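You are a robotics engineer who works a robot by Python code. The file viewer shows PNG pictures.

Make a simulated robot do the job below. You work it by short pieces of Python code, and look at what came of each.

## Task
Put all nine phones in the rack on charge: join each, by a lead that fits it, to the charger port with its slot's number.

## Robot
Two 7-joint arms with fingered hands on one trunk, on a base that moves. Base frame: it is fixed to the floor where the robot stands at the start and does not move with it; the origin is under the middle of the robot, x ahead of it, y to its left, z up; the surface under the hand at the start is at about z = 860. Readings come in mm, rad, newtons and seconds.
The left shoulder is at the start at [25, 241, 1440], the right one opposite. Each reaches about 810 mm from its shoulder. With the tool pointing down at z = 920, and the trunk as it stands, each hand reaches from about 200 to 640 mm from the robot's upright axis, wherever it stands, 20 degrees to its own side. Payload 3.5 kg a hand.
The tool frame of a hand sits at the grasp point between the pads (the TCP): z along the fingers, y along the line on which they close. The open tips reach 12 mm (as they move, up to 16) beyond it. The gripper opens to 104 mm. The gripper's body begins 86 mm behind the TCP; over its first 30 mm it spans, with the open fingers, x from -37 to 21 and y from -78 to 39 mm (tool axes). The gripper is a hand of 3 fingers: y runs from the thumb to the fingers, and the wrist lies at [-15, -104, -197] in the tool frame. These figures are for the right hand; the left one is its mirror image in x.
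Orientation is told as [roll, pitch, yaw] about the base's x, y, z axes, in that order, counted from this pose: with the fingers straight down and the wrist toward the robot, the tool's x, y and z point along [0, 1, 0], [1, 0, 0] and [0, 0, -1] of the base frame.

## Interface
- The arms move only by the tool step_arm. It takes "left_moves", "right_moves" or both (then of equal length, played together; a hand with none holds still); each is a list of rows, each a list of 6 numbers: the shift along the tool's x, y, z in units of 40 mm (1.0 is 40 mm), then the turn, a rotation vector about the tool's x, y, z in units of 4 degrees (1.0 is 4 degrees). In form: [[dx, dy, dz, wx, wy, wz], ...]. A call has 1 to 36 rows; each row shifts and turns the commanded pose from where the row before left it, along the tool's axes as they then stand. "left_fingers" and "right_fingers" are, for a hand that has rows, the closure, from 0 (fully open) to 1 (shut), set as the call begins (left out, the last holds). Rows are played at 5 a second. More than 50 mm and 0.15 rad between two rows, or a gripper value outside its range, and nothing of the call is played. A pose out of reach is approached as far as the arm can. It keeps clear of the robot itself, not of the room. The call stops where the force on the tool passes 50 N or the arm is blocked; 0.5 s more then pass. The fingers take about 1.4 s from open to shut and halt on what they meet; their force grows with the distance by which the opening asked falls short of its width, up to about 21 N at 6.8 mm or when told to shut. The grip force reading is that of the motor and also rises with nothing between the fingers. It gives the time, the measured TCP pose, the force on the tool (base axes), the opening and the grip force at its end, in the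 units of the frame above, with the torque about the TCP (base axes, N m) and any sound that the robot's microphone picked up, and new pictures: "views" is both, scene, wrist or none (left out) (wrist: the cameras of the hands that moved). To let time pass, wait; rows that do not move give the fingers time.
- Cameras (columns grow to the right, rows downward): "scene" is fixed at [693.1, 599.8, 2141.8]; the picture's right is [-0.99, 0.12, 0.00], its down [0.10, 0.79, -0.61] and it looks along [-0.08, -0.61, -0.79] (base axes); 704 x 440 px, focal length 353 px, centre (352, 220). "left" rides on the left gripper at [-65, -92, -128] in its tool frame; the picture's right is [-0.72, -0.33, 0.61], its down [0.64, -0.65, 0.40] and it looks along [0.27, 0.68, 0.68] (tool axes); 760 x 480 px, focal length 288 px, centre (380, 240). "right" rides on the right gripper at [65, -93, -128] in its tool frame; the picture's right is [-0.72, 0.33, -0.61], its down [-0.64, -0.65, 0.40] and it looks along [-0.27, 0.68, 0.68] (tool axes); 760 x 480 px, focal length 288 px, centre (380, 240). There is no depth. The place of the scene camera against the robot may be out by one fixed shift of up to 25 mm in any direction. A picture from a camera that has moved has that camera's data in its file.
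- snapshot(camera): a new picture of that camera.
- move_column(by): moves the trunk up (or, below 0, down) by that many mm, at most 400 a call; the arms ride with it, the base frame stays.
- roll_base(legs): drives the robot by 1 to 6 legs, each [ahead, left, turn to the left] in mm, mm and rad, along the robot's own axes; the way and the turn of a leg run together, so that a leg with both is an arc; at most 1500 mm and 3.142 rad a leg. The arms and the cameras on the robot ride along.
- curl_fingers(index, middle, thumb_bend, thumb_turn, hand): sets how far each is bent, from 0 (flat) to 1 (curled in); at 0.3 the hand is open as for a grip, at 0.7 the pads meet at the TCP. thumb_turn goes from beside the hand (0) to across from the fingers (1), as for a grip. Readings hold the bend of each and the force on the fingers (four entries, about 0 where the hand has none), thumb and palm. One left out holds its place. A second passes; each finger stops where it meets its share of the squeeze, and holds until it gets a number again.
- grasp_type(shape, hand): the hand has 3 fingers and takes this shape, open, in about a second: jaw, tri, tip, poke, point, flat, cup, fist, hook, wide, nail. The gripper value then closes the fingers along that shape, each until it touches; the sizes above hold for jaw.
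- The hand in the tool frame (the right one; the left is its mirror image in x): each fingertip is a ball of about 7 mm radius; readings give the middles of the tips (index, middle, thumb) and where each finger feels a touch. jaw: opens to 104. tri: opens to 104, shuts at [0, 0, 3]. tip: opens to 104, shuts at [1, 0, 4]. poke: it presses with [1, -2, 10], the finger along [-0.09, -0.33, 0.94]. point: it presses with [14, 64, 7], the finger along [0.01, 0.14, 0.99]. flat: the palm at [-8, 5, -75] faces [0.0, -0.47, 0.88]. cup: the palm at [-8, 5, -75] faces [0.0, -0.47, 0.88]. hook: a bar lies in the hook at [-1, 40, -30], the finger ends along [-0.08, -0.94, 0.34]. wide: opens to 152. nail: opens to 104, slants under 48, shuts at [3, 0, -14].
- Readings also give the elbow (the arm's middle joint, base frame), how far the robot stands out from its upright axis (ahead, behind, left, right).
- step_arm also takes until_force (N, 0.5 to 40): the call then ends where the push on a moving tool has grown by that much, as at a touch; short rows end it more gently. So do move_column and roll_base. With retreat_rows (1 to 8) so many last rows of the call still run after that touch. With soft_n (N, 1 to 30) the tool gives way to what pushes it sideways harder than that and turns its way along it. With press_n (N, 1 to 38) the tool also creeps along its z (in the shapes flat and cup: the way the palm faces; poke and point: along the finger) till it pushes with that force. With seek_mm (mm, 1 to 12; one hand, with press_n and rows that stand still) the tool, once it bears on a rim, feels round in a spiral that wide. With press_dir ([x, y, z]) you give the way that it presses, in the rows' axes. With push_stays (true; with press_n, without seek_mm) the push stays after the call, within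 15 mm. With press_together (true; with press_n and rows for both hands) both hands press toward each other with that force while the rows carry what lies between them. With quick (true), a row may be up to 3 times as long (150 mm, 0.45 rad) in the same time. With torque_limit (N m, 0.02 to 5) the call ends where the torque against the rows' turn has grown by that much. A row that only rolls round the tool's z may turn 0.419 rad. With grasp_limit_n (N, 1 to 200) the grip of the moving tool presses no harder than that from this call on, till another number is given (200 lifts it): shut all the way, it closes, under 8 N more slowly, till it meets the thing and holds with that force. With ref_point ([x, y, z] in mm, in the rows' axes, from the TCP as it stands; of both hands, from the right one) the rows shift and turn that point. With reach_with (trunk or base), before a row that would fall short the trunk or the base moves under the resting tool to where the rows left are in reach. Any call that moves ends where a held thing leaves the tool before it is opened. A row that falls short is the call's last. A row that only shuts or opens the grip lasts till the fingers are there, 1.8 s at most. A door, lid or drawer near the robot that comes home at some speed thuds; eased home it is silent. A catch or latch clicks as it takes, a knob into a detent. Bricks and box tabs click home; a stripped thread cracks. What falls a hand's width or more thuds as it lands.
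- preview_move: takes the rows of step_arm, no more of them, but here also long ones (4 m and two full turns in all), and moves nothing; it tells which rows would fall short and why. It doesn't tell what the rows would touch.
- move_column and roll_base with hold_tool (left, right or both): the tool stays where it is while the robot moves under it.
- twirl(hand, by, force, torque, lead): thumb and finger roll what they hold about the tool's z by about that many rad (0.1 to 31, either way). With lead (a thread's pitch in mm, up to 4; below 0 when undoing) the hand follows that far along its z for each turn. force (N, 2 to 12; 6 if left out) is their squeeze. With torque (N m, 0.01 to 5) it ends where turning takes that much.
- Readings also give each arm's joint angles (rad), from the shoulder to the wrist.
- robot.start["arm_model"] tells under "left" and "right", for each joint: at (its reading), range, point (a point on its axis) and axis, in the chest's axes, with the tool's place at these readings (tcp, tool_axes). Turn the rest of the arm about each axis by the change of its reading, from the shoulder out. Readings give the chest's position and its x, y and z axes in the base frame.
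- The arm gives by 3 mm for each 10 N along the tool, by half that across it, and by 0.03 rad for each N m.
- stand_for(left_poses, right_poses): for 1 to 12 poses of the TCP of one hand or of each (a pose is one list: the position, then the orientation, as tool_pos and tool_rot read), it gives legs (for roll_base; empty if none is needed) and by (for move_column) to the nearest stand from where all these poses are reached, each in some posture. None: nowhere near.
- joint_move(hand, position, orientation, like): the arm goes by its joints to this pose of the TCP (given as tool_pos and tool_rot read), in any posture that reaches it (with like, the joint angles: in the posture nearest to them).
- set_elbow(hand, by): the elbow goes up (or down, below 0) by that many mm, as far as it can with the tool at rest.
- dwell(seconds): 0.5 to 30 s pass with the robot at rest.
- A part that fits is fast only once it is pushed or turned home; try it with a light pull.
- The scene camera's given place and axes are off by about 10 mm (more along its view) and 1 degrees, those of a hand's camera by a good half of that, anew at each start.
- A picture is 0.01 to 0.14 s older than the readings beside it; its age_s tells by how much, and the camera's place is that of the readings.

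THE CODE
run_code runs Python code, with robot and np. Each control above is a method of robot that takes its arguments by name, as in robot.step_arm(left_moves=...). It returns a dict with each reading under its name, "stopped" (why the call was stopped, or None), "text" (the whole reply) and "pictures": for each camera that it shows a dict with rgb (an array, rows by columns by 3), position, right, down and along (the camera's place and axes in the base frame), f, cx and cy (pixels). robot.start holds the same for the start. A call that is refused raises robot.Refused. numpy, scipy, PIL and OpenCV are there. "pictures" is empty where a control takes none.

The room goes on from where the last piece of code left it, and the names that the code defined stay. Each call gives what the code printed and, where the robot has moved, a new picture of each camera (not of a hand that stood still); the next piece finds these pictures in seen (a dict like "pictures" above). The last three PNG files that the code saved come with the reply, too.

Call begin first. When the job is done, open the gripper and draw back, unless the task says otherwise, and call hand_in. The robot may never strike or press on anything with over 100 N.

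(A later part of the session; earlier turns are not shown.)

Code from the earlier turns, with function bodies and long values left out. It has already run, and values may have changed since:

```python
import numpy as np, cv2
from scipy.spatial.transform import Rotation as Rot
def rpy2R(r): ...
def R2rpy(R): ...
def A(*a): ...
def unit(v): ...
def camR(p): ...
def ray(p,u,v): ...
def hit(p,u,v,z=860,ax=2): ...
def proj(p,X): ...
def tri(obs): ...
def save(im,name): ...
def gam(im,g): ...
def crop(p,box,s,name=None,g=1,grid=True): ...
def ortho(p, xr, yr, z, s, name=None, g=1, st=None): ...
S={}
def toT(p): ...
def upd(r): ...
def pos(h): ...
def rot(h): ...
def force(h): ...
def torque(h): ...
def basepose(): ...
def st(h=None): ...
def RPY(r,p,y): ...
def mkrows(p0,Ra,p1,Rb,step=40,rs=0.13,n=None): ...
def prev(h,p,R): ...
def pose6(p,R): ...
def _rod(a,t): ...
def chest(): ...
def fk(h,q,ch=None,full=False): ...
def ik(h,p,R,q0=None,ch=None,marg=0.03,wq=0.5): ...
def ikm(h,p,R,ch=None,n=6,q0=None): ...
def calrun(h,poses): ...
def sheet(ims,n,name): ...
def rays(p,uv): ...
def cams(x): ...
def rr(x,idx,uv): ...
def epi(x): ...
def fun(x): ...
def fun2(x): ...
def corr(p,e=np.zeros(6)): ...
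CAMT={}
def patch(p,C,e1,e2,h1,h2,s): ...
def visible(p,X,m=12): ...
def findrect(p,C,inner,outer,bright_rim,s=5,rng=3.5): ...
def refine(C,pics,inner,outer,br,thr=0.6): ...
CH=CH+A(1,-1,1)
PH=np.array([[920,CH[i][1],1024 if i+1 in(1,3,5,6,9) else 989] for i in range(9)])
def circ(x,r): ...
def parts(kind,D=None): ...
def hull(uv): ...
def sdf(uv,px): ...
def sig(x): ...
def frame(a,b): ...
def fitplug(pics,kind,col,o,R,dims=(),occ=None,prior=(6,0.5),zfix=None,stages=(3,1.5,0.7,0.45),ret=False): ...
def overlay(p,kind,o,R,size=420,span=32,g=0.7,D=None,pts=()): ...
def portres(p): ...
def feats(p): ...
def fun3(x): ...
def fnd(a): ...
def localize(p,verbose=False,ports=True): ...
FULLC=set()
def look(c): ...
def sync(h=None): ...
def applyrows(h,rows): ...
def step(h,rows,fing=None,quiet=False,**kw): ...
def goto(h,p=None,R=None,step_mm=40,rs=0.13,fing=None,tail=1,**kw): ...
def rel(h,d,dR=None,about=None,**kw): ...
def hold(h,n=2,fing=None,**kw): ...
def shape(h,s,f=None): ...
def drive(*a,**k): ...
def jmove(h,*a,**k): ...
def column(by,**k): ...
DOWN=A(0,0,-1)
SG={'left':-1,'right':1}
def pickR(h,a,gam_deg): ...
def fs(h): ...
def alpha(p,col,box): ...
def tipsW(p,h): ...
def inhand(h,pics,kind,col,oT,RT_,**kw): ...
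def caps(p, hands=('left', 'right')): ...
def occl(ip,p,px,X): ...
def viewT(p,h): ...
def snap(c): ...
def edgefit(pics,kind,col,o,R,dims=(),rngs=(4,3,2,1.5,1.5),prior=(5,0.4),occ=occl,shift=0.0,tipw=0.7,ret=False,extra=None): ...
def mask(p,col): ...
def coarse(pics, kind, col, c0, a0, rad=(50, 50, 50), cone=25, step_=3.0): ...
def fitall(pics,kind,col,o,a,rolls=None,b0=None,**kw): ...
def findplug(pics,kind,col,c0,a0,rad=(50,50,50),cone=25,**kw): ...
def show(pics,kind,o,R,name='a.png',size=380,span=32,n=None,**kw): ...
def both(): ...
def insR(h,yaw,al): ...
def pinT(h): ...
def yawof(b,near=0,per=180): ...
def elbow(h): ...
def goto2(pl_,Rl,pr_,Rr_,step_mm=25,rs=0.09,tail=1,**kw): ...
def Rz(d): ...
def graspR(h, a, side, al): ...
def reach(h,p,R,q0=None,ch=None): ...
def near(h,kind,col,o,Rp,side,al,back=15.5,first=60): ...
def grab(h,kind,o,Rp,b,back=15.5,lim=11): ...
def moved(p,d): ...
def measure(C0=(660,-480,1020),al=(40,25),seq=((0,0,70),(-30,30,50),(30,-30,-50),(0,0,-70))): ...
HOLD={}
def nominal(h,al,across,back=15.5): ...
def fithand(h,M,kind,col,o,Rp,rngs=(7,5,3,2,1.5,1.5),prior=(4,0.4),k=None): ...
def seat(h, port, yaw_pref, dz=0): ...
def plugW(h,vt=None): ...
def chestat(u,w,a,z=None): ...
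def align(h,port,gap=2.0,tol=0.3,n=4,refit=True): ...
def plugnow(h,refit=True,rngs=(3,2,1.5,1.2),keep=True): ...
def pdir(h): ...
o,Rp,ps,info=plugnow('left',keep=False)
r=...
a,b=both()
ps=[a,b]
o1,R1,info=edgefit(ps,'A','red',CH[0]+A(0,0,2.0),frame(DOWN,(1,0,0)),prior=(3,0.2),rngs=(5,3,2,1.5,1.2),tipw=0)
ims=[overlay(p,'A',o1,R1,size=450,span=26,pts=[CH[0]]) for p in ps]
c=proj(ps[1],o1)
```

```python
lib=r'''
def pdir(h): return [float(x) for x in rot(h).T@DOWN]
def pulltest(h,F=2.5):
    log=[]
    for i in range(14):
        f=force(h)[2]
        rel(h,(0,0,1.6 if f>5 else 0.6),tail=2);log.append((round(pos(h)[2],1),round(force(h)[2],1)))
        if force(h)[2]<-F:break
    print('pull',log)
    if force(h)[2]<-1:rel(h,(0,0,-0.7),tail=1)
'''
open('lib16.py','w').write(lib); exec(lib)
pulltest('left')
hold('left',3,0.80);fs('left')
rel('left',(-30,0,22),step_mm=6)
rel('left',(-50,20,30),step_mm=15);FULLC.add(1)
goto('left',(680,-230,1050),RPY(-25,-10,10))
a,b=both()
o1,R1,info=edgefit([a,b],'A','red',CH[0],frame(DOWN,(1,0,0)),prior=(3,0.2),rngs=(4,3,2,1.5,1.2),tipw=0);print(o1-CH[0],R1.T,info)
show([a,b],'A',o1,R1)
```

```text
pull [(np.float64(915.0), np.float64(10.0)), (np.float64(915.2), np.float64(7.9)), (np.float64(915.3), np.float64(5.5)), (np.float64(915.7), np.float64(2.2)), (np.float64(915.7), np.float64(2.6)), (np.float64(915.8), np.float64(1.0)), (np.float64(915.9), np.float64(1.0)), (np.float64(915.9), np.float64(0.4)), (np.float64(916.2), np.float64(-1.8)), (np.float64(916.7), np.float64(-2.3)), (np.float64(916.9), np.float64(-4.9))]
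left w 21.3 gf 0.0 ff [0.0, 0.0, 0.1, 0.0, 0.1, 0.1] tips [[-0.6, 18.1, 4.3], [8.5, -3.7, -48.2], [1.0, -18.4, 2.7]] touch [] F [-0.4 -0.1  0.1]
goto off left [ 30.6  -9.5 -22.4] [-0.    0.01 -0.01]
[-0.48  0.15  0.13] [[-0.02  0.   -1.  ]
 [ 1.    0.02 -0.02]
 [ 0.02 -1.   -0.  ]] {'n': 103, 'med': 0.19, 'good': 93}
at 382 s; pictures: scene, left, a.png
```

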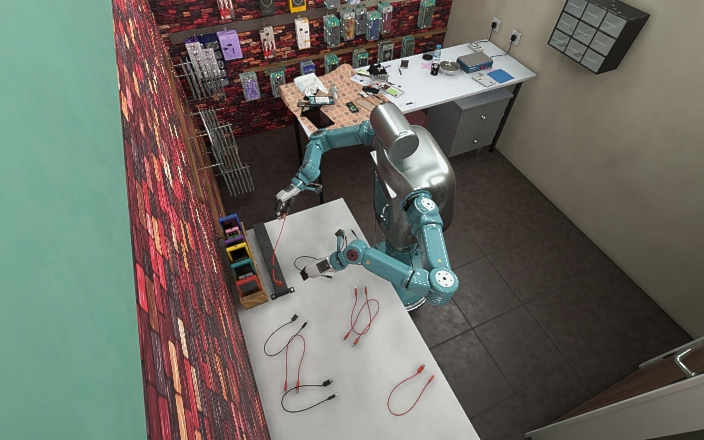

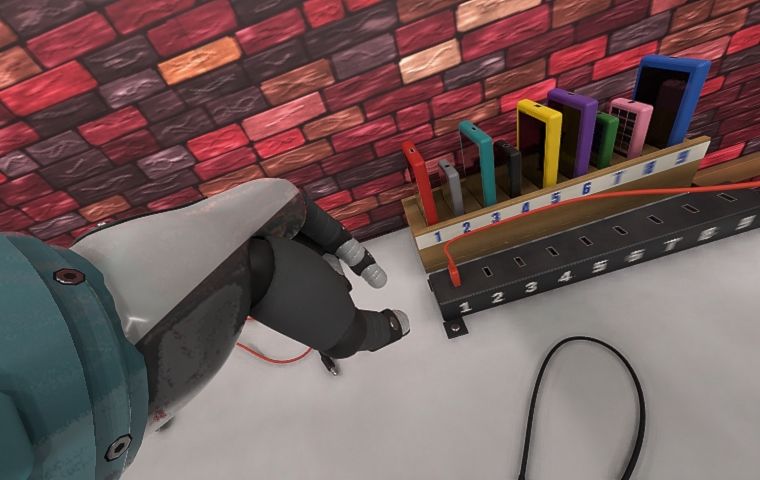

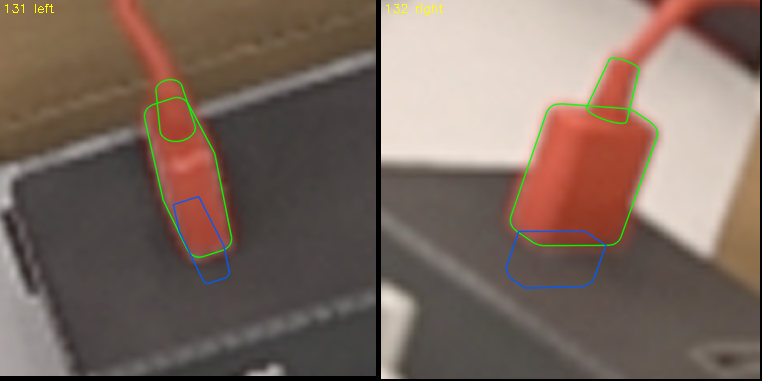

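```python
src=open('lib5.py').read()
src=src.replace("""        if 'sound' in r or 'heard' in r['text']:print""","""        elif np.linalg.norm(pos(h)-CMD[h][0])>9:print('SHORT',h,pos(h)-CMD[h][0],r['text'].split('\\n')[-1][:200]);sync(h)
        if 'sound' in r or 'heard' in r['text']:print""")
i=src.index('def step(');j=src.index('def goto(');exec(src[i:j]);open('lib5.py','w').write(src)
sync()
goto('right',(730,-450,1040),insR('right',0,25))
drive(143,-280,0.22,hold_tool='right');st()
p,R=seat('right',PH[0],0,45);print(reach('right',p,R))
po,Ro=A(840,-160,1010),RPY(-15,-30,-20);print(reach('left',po,Ro))
```

```text
left p [ 589.62  143.8  1026.5 ] rpy [-25.2  -9.3  30.5] F [-0.1  0.1 -0.8] w 21.2 gf 0.0 q [ 2.08  1.44 -1.74  2.2   1.09 -0.96  1.37]
right p [ 729.82 -450.6  1039.6 ] rpy [25.1 -0.1 -0.1] F [-0.8  0.  -0.3] w 7.6 gf 10.7 q [ 1.24  1.21 -0.67  2.02  1.27 -1.31  1.07]
base [ 142.39 -273.27    0.22] chest [ 208.7 -261.5 1137.9] t 391.2 stopped None
{'e': 0.0, 'mg': 0.72, 'j': 5, 'q': array([ 1.73,  0.38, -0.94,  0.92,  0.91, -1.28,  0.88]), 'el': array([ 582., -518., 1141.]), 'wr': array([ 801., -385., 1254.])}
{'e': 0.0, 'mg': 0.72, 'j': 1, 'q': array([ 1.76,  0.32, -1.63,  1.18,  1.4 , -0.33,  0.45]), 'el': array([ 450.,  107., 1133.]), 'wr': array([ 690.,  -35., 1119.])}
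at 391 s; pictures: scene, right, left
```

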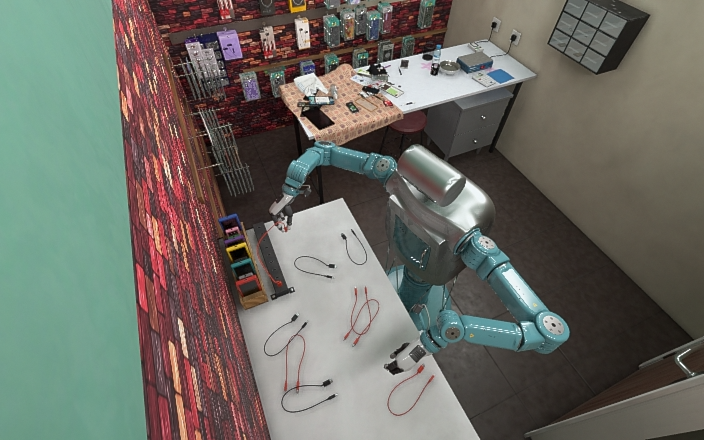

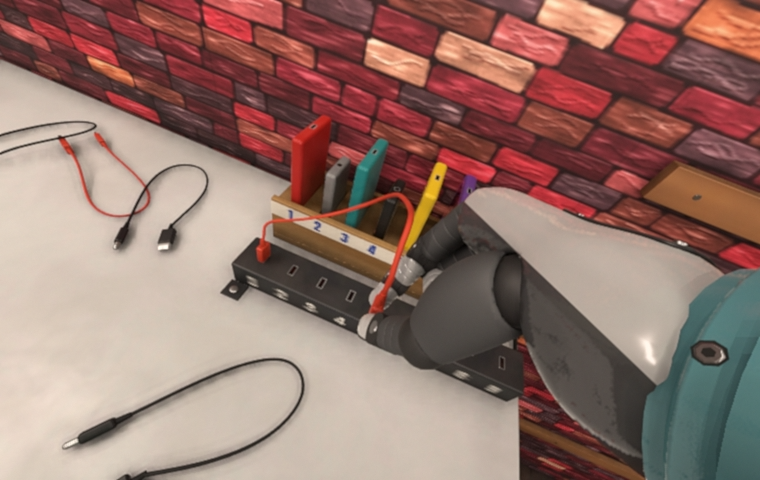

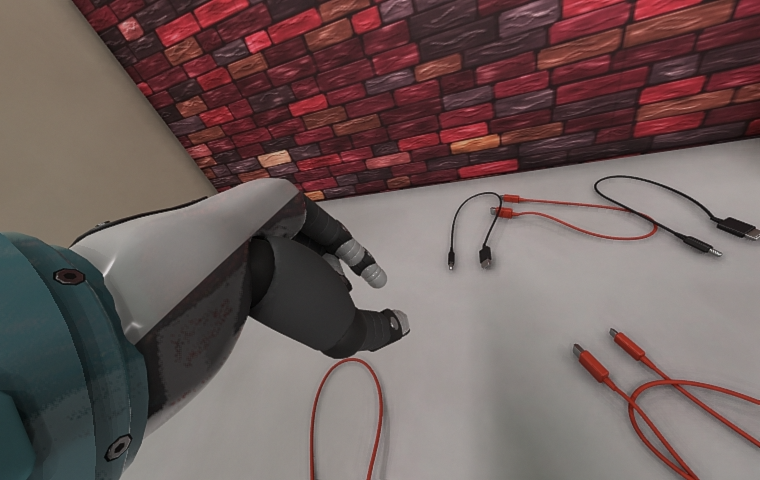

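```python
goto('right',(780,-330,1100),R,step_mm=20)
goto('right',(860,-270,1110),R,step_mm=20)
goto('right',p,R,step_mm=15,tail=2);fs('right')
goto('left',(760,-60,1020),RPY(-15,-30,-10))
goto('left',po,Ro,tail=3)
o,Rp,ps,info=plugnow('right',rngs=(5,3,2,1.5,1.2));print(o-PH[0],Rp.T,info)
show(ps,'C',o,Rp,size=500,span=60,pts=[PH[0]])
```

```text
right w 7.6 gf 10.6 ff [10.4, 0.1, 0.0, 0.0, 10.5, 0.1] tips [[0.5, 8.4, 4.4], [-9.1, -2.3, -57.6], [0.1, -11.9, 1.9]] touch ['right_touch: [[0.9, 5.5, 3.8], -, [0.0, -7.3, 2.6]]'] F [-0.6  0.8  0.3]
goto off left [2.17 2.83 2.5 ] [-0. -0.  0.]
[-0.74  0.17 43.41] [[-0.01 -0.06 -1.  ]
 [ 1.   -0.02 -0.01]
 [-0.02 -1.    0.06]] {'n': 55, 'med': 0.25, 'good': 43, 'dpin': [-0.1, -0.0, 0.6], 'da': [-0.4, -3.5, 1.1], 'nloc': (110, 391)}
at 401 s; pictures: scene, right, left, a.png
```

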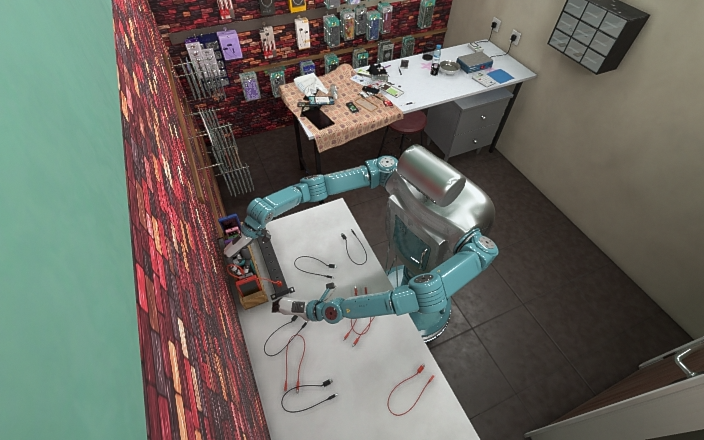

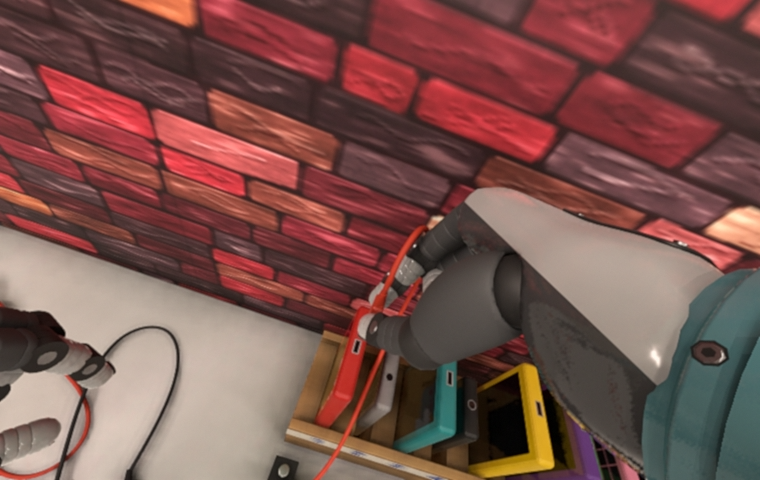

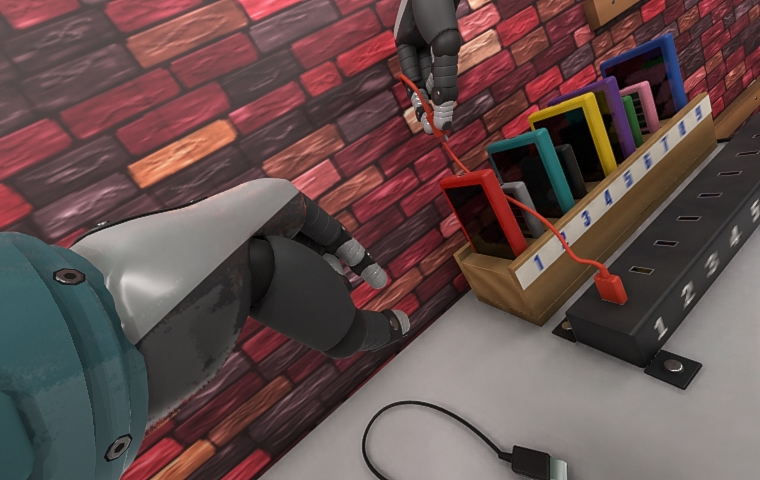

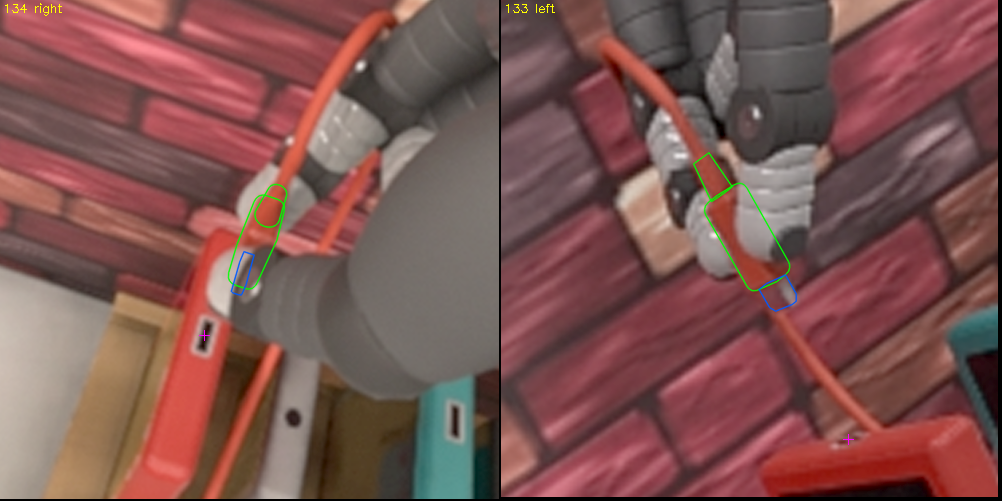

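```python
lib=r'''
def handpts(h,p,R):
    m=SG[h];L=[((0,20,3),10),((0,-22,3),11),((4*m,33,-25),11),((-9*m,12,-28),12),((0,-38,-25),14),((0,25,-65),24),((0,-35,-65),24),((0,-5,-90),30),((-5*m,-45,-120),40),((-10*m,-75,-160),48),((-15*m,-104,-197),52),((72*m,-95,-138),28),((45*m,-95,-150),22)]
    return np.array([p+R@A(*a) for a,r in L]),np.array([r for a,r in L],float)
def boxd(X,lo,hi): return np.linalg.norm(np.maximum(np.maximum(A(*lo)-X,X-A(*hi)),0),axis=-1)
def clear(h,p,R,other=None):
    X,r=handpts(h,p,R)
    d=np.min([boxd(X,(405,-650,0),(1000,900,861)),boxd(X,(992,-3000,0),(2000,3000,3000)),boxd(X,(870,-640,0),(975,-278,935)),boxd(X,(882,-620,0),(962,-296,1025)),boxd(X,(790,-635,0),(842,-280,930))],0)-r
    c=d.min()
    if other is not None:
        Y,s=other;c=min(c,(np.linalg.norm(X[:,None]-Y[None],axis=2)-r[:,None]-s[None]).min())
    return c
def armpts(h,p,R,q=None):
    X,r=handpts(h,p,R);q=reach(h,p,R)['q'] if q is None else q;pts=fk(h,q,None,True)[2]
    F=np.array([pts[3]+(pts[5]-pts[3])*t for t in(0,.25,.5,.75)]);return np.vstack([X,F]),np.r_[r,[55,50,48,48]]
def obspose(h,T,azs,els=(15,25),dists=(170,210),other=None,top=3,minc=25):
    t,Rc=CAMT[h];out=[];m=SG[h]
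    for az in azs:
      for el in els:
        for D in dists:
          v=-A(np.cos(np.radians(el))*np.cos(np.radians(az)),np.cos(np.radians(el))*np.sin(np.radians(az)),np.sin(np.radians(el)));C=T-v*D
          for px in((-190,-80),(-120,-130),(-220,40)):
            dc=Rc@unit([px[0]*m,px[1],287.7]);R1=Rot.align_vectors([v],[dc])[0].as_matrix()
            for ro in range(0,360,20):
                R=Rot.from_rotvec(v*np.radians(ro)).as_matrix()@R1;p=C-R@t
                dev=np.linalg.norm(Rot.from_matrix(R@RPY(25*m,-15,0).T).as_rotvec())
                if dev>1.15:continue
                c=clear(h,p,R,other)
                if c>minc:out.append((D/100+dev*.6-min(c,50)/100,az,el,D,c,p,R))
    out.sort(key=lambda x:x[0]);res=[]
    for o in out[:40]:
        r=reach(h,o[5],o[6])
        if r['e']<0.5 and r['mg']>0.12 and r['el'][2]>960:
            res.append(o[5:]);print('obs az,el,D,clear',o[1:4],round(o[4]),o[5].round(),np.degrees(R2rpy(o[6])).round(),r['mg'],r['el'])
            if len(res)>=top:break
    return res
'''
open('lib17.py','w').write(lib); exec(lib)
p0,R=seat('right',PH[0],0,10)
OB=obspose('left',PH[0]+A(0,0,10),(110,125),els=(12,22),other=armpts('right',p0,R))
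```

```text
at 401 s; pictures: none, as the robot has not moved
```

```python
OB=obspose('left',PH[0]+A(0,0,10),(125,140,155),els=(12,22,32),dists=(190,230),other=armpts('right',p0,R),minc=20)
print(clear('left',po,Ro,armpts('right',p0,R)),ps[1]['position']-PH[0])
```

```text
obs az,el,D,clear (155, 12, 190) 62 [ 897. -202.  960.] [-23. -20.   6.] 0.26 [ 479.  -21. 1150.]
obs az,el,D,clear (155, 22, 190) 66 [ 888. -195.  975.] [-17. -12.   4.] 0.18 [ 477.  -49. 1152.]
obs az,el,D,clear (155, 22, 190) 58 [ 903. -182.  997.] [-22. -22.  14.] 0.3 [ 477.  -12. 1165.]
121.18340869893882 [-242.62  172.78   71.13]
at 401 s; pictures: none, as the robot has not moved
```

```python
goto('left',*OB[0],step_mm=20,tail=2)
hold('right',2,1.0,grasp_limit_n=15)
rel('right',(0,0,-22),step_mm=8,tail=2)
o,Rp,ps=align('right',PH[0],gap=2.5)
show(ps,'C',o,Rp,size=500,span=30,pts=[PH[0]]);fs('right')
```

```text
align [  0.62   2.04 -13.89] [ 8.6 -0.6  0.9] {'n': 26, 'med': 0.27, 'good': 19, 'dpin': [0.1, 0.1, -0.3], 'da': [-0.4, -4.9, -0.8], 'nloc': (126, 141)}
align [ 0.78  0.83 -0.12] [0.6 0.2 0.2] {'n': 27, 'med': 0.25, 'good': 23, 'dpin': [-0.2, -0.1, -0.0], 'da': [0.2, -0.6, 0.1], 'nloc': (142, 132)}
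align [0.93 1.44 0.17] [ 4.  -0.4  0.6] {'n': 31, 'med': 0.25, 'good': 20, 'dpin': [-0.3, -0.1, -0.2], 'da': [-0.0, -3.4, 0.3], 'nloc': (151, 138)}
align [-0.57  0.66  0.27] [ 1.7 -0.   0.7] {'n': 28, 'med': 0.43, 'good': 15, 'dpin': [-0.3, -0.1, 0.4], 'da': [-0.7, -2.1, 0.4], 'nloc': (173, 133)}
right w 2.8 gf 14.5 ff [18.2, 0.0, 0.0, 0.0, 17.9, 0.0] tips [[1.4, 4.8, 2.9], [-9.1, -3.6, -58.2], [-10.8, -9.2, 0.4]] touch ['right_touch: [[0.3, 3.1, 4.0], -, [-8.4, -6.6, 2.3]]'] F [-0.9 -1.   2.4]
at 408 s; pictures: scene, right, left, a.png
```

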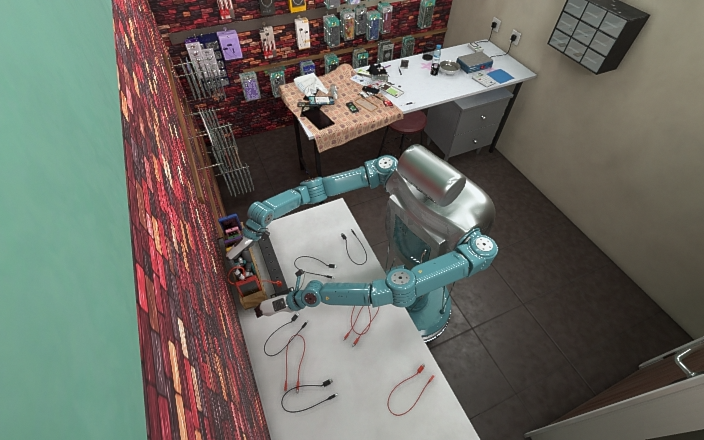

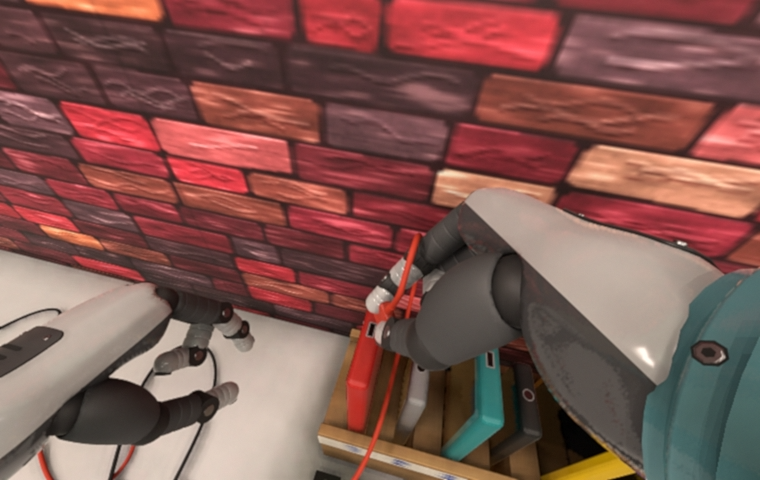

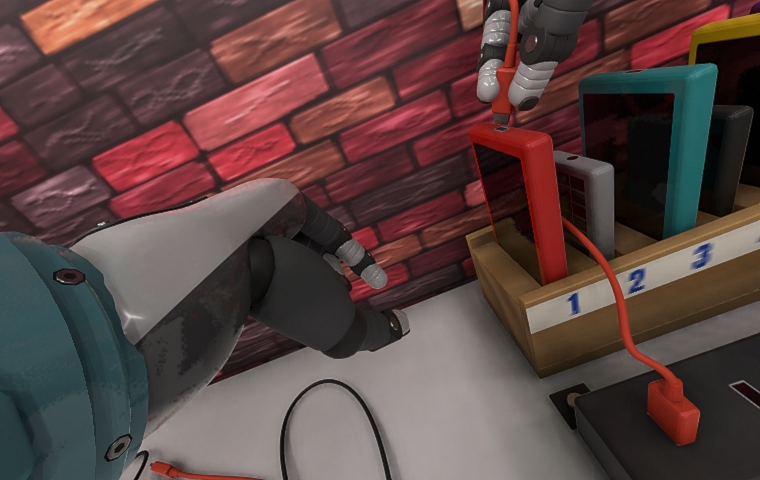

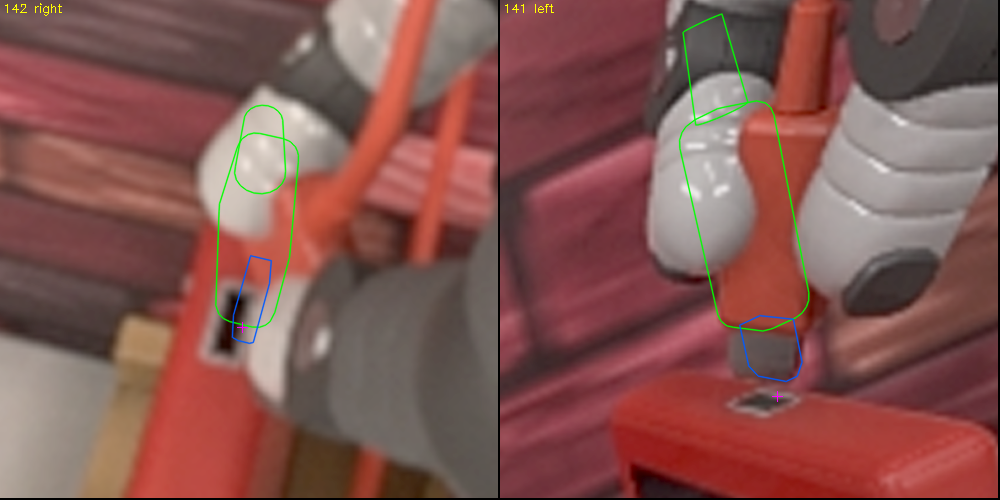

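```python
rel('right',(0,0,25),step_mm=6,tail=2,grasp_limit_n=11);fs('right');st('right')
a,b=both()
for p in (a,b):
    X,sc=findrect(p,PH[0],(8,3),(9,4),False);print(X-PH[0],sc)
o,Rp=plugW('right',b['vt'])
show([a,b],'C',o,Rp,size=600,span=55,pts=[PH[0]]+tipsW(b,'right'))
```

```text
right w 1.1 gf 10.7 ff [13.9, 0.1, 0.0, 0.1, 14.1, 0.0] tips [[1.9, 5.4, 3.4], [-9.1, -3.6, -58.2], [-8.6, -10.1, 2.0]] touch ['right_touch: [[-0.5, 3.7, 3.6], -, [-6.9, -6.2, 2.1]]'] F [-0.2 -0.6 -0.3]
right p [ 924.44 -308.43 1070.2 ] rpy [35.7 -1.7 -5.9] F [-0.2 -0.6 -0.3] w 1.1 gf 10.7 q [ 1.59  0.46 -0.81  1.02  1.   -1.15  0.9 ]
[0.3 0.3 0. ] 0.94506454
[0.3 0.1 0. ] 0.91090053
at 409 s; pictures: scene, right, a.png
```

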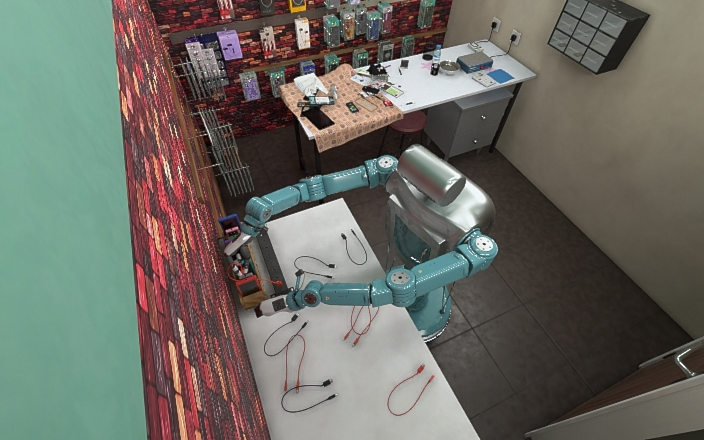

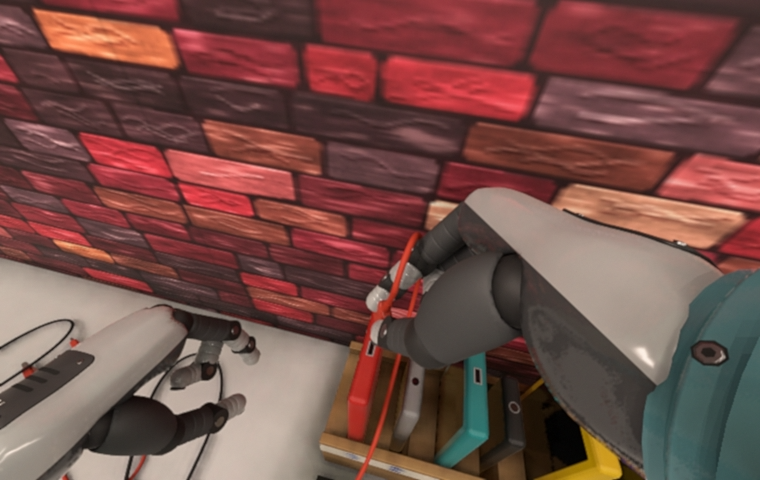

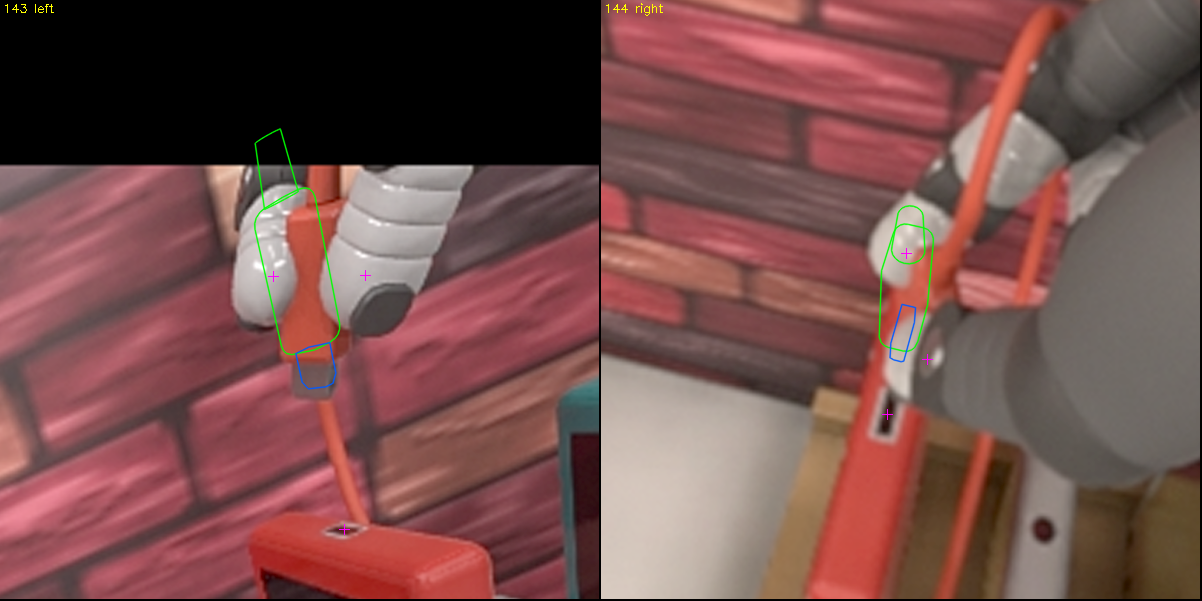

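```python
goto('right',(880,-300,1090),None,step_mm=10)
goto('left',(830,-150,1020),RPY(-25,-15,0),step_mm=20)
for lim in (8,6,4,3):
    hold('right',5,1.0,grasp_limit_n=lim);fs('right')
    if abs(S['right_fingertips'][2][0]-S['right_fingertips'][0][0])<3:break
a,b=both();o,Rp=plugW('right',b['vt'])
show([a,b],'C',o,Rp,size=600,span=45,pts=tipsW(b,'right'))
```

```text
right w 0.1 gf 8.3 ff [9.9, 0.0, 0.0, 0.0, 9.9, 0.0] tips [[1.6, 8.1, 5.4], [-9.1, -3.6, -58.2], [-4.6, -11.1, 3.1]] touch ['right_touch: [[0.9, 5.2, 4.4], -, [-4.0, -6.0, 3.8]]'] F [-0.3  0.4 -0.5]
right w 0.1 gf 6.7 ff [9.0, 0.1, 0.1, 0.1, 9.0, 0.1] tips [[0.8, 8.0, 5.3], [-9.1, -3.6, -58.2], [-3.8, -11.7, 5.0]] touch ['right_touch: [[-0.4, 4.8, 4.8], -, [-4.0, -7.3, 4.3]]'] F [0.3 0.3 0.1]
right w 0.1 gf 4.1 ff [7.0, 0.0, 0.1, 0.0, 7.0, 0.0] tips [[0.8, 8.9, 4.9], [-9.3, -1.9, -55.4], [-3.5, -12.1, 4.6]] touch ['right_touch: [[0.8, 4.6, 4.8], -, [-2.6, -6.7, 4.4]]'] F [0.6 0.2 0.5]
right w 0.1 gf 2.9 ff [6.5, 0.0, 0.0, 0.1, 6.5, 0.0] tips [[0.8, 8.9, 4.9], [-9.3, -2.5, -54.0], [-2.5, -13.2, 4.5]] touch ['right_touch: [[0.5, 5.3, 4.8], -, [-3.0, -6.4, 4.3]]'] F [-0.5  0.2 -0.1]
at 419 s; pictures: scene, right, left, a.png
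```

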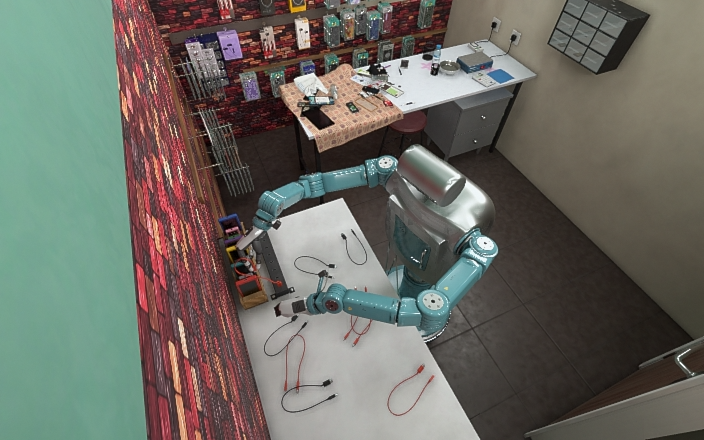

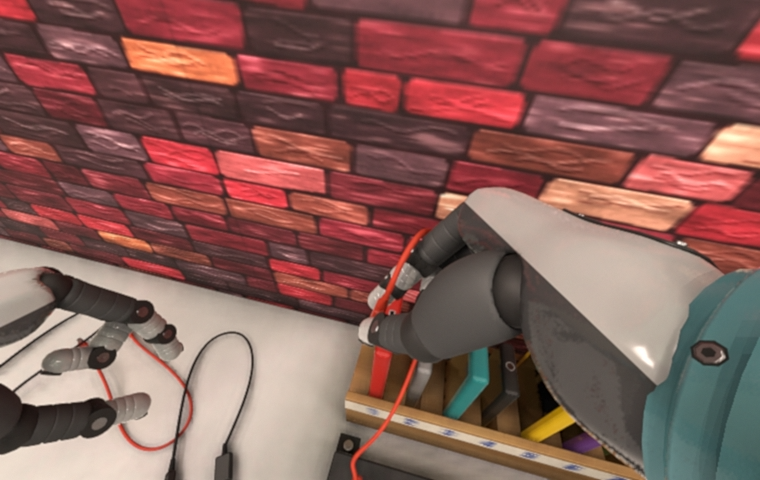

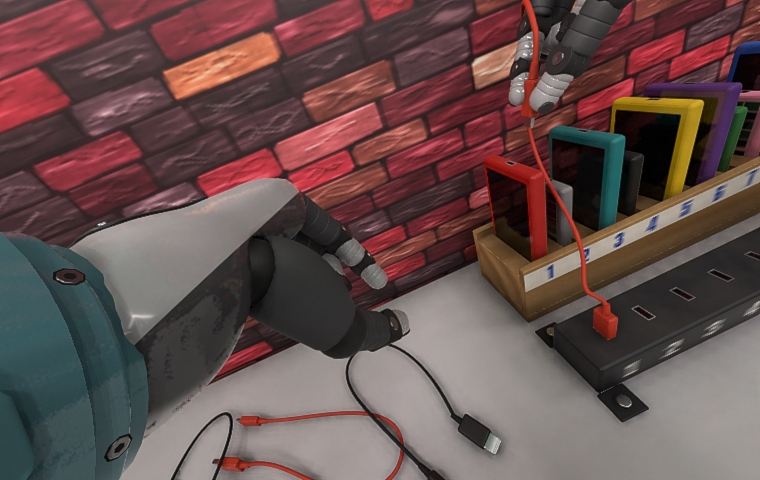

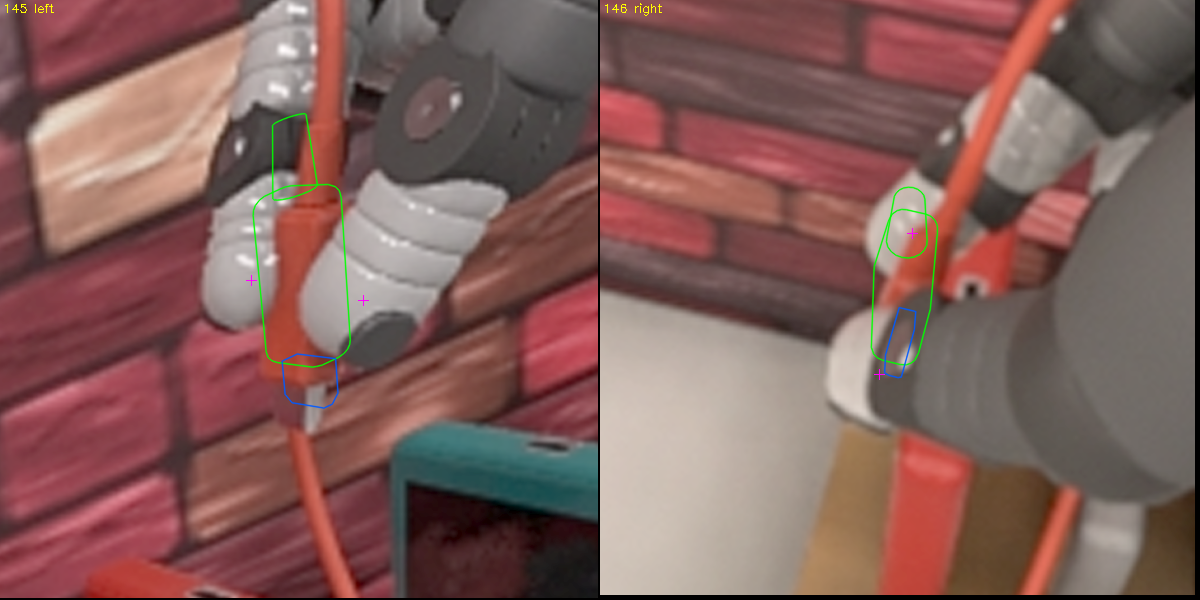

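```python
hold('right',3,1.0,grasp_limit_n=9);fs('right')
M=[]
for yr,pr_,pl_,Rl in [(0,(800,-310,1070),(790,-170,1000),RPY(-25,-10,0)),(-30,(790,-300,1060),(800,-165,990),RPY(-25,-5,-20)),(25,(790,-310,1060),(770,-180,1010),RPY(-25,-10,15))]:
    R=insR('right',yr,25);print(round(clear('left',A(*pl_),Rl,armpts('right',A(*pr_),R))))
    goto2(pl_,Rl,pr_,R,tail=3);M.append(both())
ims=fithand('right',M,'C','red',*nominal('right',20,'T',13),prior=(4,0.6))
sheet(ims,4,'a.png');fs('right')
```

```text
right w 0.1 gf 8.7 ff [11.9, 0.1, 0.0, 0.0, 11.9, 0.1] tips [[1.5, 8.2, 5.7], [-8.3, -2.1, -58.2], [-2.8, -11.3, 3.4]] touch ['right_touch: [[0.8, 5.5, 5.3], -, [-1.8, -6.5, 3.6]]'] F [ 0.5 -1.3 -0.8]
102
82
95
right o [-7.19 -0.7  15.92] al 26.1 tilt_y -1.1 b [-0.12 -0.99 -0.08] pinch in plug [-14.07   0.82   1.79] {'n': 259, 'med': 0.15, 'good': 217, 'sh': [[-0.2, 0.1], [0.7, -0.0], [-0.2, 0.1]]}
right w 0.1 gf 9.6 ff [12.0, 0.0, 0.0, 0.0, 11.9, 0.0] tips [[0.8, 8.2, 4.5], [-8.3, -2.1, -58.2], [-2.8, -11.3, 3.4]] touch ['right_touch: [[1.1, 5.4, 5.7], -, [-2.1, -7.4, 4.5]]'] F [0.1 0.6 0.1]
at 430 s; pictures: scene, right, left, a.png
```

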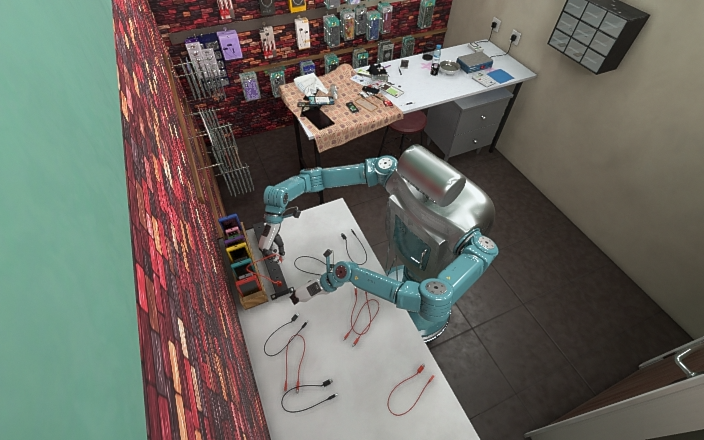

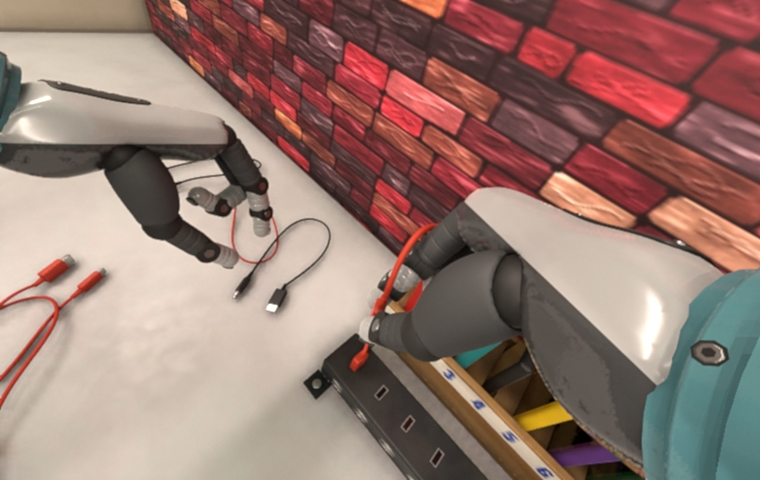

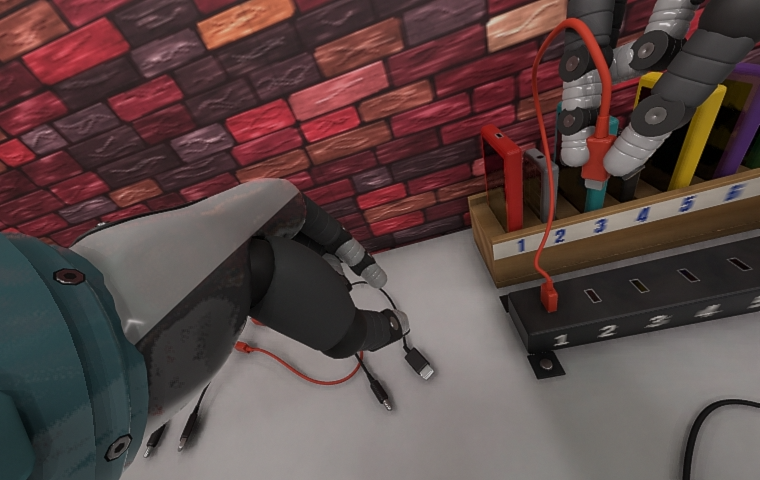

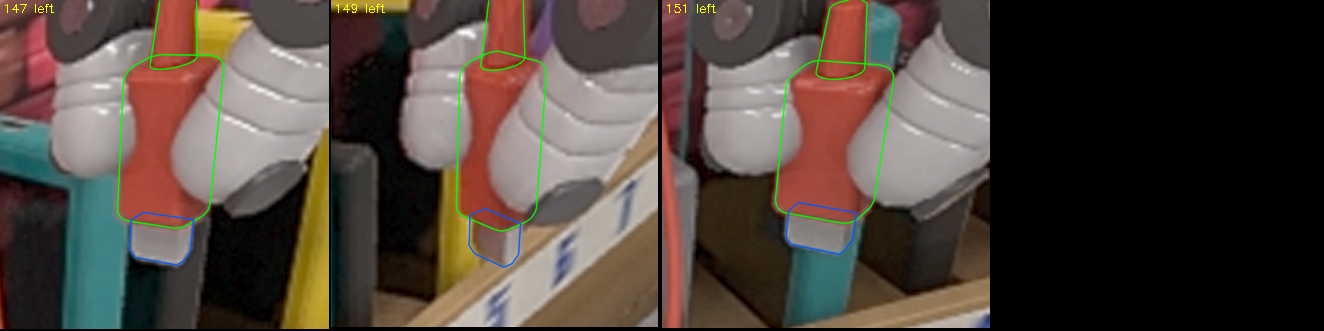

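```python
src=open('lib15.py').read()
src=src.replace("rv=Rot.from_matrix(R2@Ra.T).as_rotvec();return np.r_[(o2+R2@pp-pinT(h))/0.25,rv/A(0.02,0.15,0.02)]","rv=Rot.from_matrix(R2@Ra.T).as_rotvec();return np.r_[(o2+R2@pp-pinT(h))/0.4,rv@Ra[:,0]/0.06,rv@np.cross(Ra[:,0],[0,1,0])/0.025,rv[1]/0.1]")
open('lib15.py','w').write(src);exec(src)
hold('right',2,1.0,grasp_limit_n=8)
p,R=seat('right',PH[0],0,45)
goto('right',(850,-275,1100),R,step_mm=15)
goto('right',p,R,step_mm=12,tail=2)
goto('left',(880,-180,1000),OB[0][1]@Rot.from_rotvec([0,0,0]).as_matrix(),step_mm=20,tail=2)
rel('right',(0,0,-25),step_mm=8,tail=2)
o,Rp,ps=align('right',PH[0],gap=5)
show(ps,'C',o,Rp,size=500,span=30,pts=[PH[0]]);fs('right')
```

```text
align [-0.05  0.34 -9.47] [-0.3 -0.6  3.2] {'n': 67, 'med': 0.18, 'good': 55, 'dpin': [-0.3, 0.1, 0.1], 'da': [-0.7, 0.4, 3.2], 'nloc': (123, 193)}
align [ 1.29 -0.33  0.49] [-0.5 -0.3  0.2] {'n': 62, 'med': 0.19, 'good': 48, 'dpin': [0.1, -0.2, -0.1], 'da': [0.1, 0.4, 0.3], 'nloc': (134, 200)}
align [ 0.61 -0.1   0.2 ] [-0.5 -0.3 -0.1] {'n': 61, 'med': 0.22, 'good': 48, 'dpin': [0.1, -0.1, -0.1], 'da': [0.1, -0.0, -0.2], 'nloc': (116, 207)}
align [-0.48  0.44 -0.83] [-0.1  0.4  0.1] {'n': 57, 'med': 0.2, 'good': 43, 'dpin': [-0.0, -0.1, -0.0], 'da': [-0.7, -0.3, -0.2], 'nloc': (124, 195)}
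right w 0.1 gf 7.7 ff [12.1, 0.0, 0.0, 0.0, 12.2, 0.0] tips [[0.8, 8.2, 4.5], [-8.8, -1.3, -59.6], [-2.8, -11.3, 3.4]] touch ['right_touch: [[0.4, 5.4, 4.8], -, [-1.8, -6.9, 3.5]]'] F [0.6 0.9 0.3]
at 440 s; pictures: scene, right, left, a.png
```

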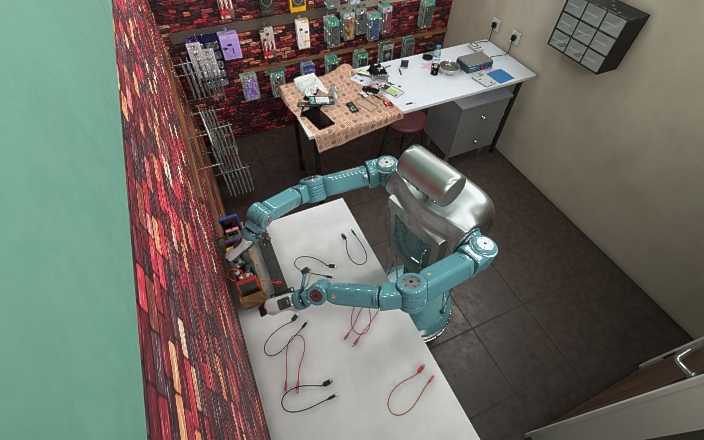

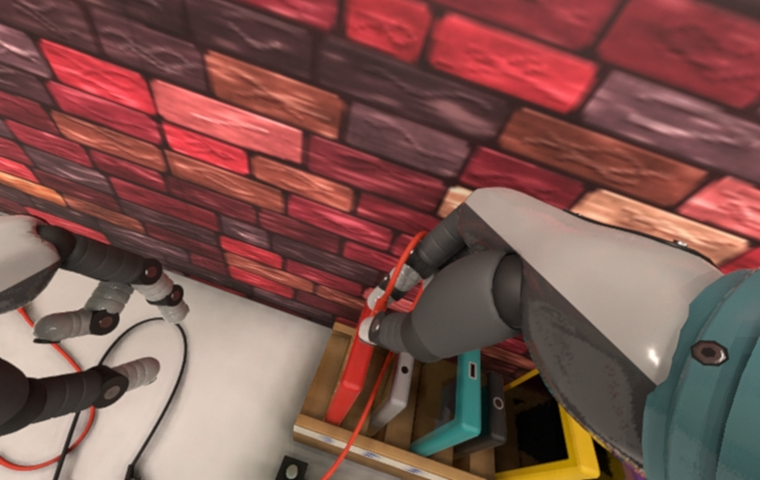

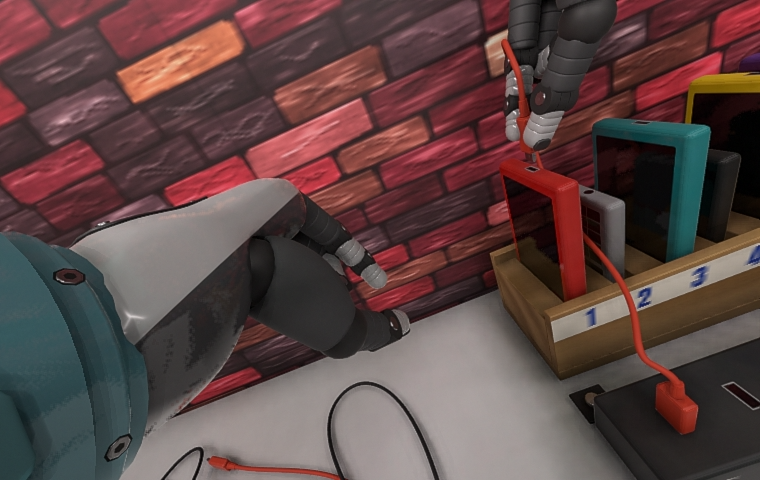

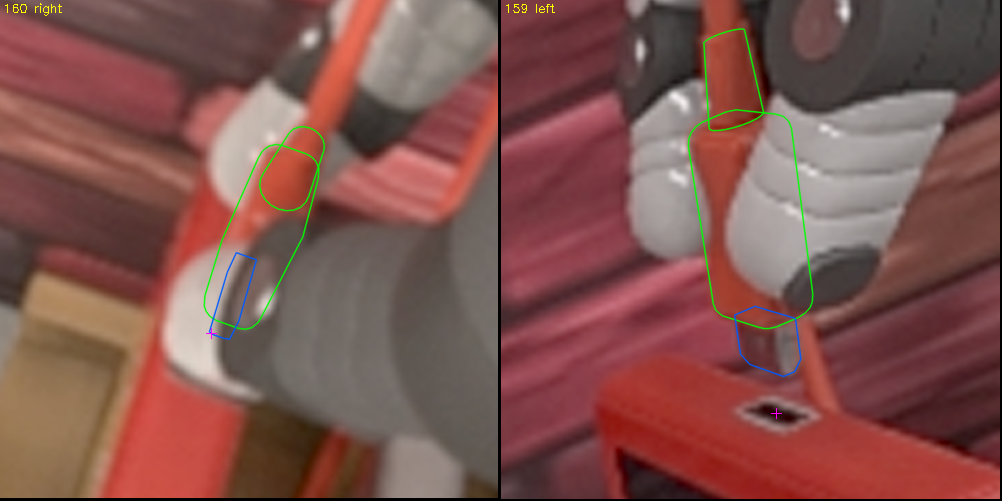

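```python
lib=r'''
def heard(r): return [l for l in r['text'].split('\n') if l.startswith('heard')]
def push(h,port,Fs=(4,7,10,13),n=6):
    for F in Fs:
        r=hold(h,n,press_n=F,press_dir=pdir(h));T=np.array(S[h+'_fingertips'])
        print('push',F,(plugW(h)[0]-port).round(1),'F',force(h).round(1),'tips',T[0],T[2],S[h+'_finger forces'][0],r['stopped'])
        if heard(r) or r['stopped']:return r
    return r
def seen_(h,port,o=None,prior=(3,0.2),name='a.png'):
    a,b=both();H=HOLD[h];o0,R0_=plugW(h,(a if h=='left' else b)['vt'])
    o1,R1,info=edgefit([a,b],H['kind'],H['col'],o0 if o is None else o,R0_,prior=prior,rngs=(4,3,2,1.5,1.2),tipw=0)
    print('by hand',(o0-port).round(1),'seen',(o1-port).round(1),'axis',R1[:,0],'b',R1[:,1],info)
    show([a,b],H['kind'],o1,R1,size=480,span=30,pts=[port],name=name);return o1,R1
'''
open('lib18.py','w').write(lib); exec(lib)
rel('right',(-0.3,0.3,0),tail=1)
r=rel('right',(0,0,-9),step_mm=1,tail=0,until_force=2);print((plugW('right')[0]-PH[0]).round(1),force('right'))
r=push('right',PH[0],(4,6,8,10))
seen_('right',PH[0])
```

```text
STOP stopped in row 9 (right hand): the force on the tool changed by as much as was asked; the commanded pose now lies on the row's line, as far along as the tool got
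[ 1.  -1.   6.4] [ 0.1  -0.03  0.3 ]
push 4 [ 1.1 -0.1  4.7] F [-1.1  0.3  3.8] tips [0.8 8.2 4.5] [ -2.  -11.2   3.5] 12.6 None
push 6 [0.5 1.2 6.5] F [-0.9  0.8  5.7] tips [0.8 8.2 4.5] [ -2.  -11.2   3.5] 13.0 None
push 8 [2.3 2.1 2.9] F [-1.3  0.7  7.8] tips [0.8 8.2 4.5] [ -0.4 -12.5   3.7] 12.9 None
push 10 [0.8 2.  2.3] F [-0.4  0.1 10.5] tips [0.8 8.2 4.5] [ -0.4 -12.5   3.7] 13.8 None
by hand [0.  1.6 2.1] seen [ 1.  -1.   4.3] axis [ 0.05 -0.21 -0.98] b [-1.    0.04 -0.06] {'n': 39, 'med': 0.15, 'good': 30}
at 449 s; pictures: scene, right, a.png
```

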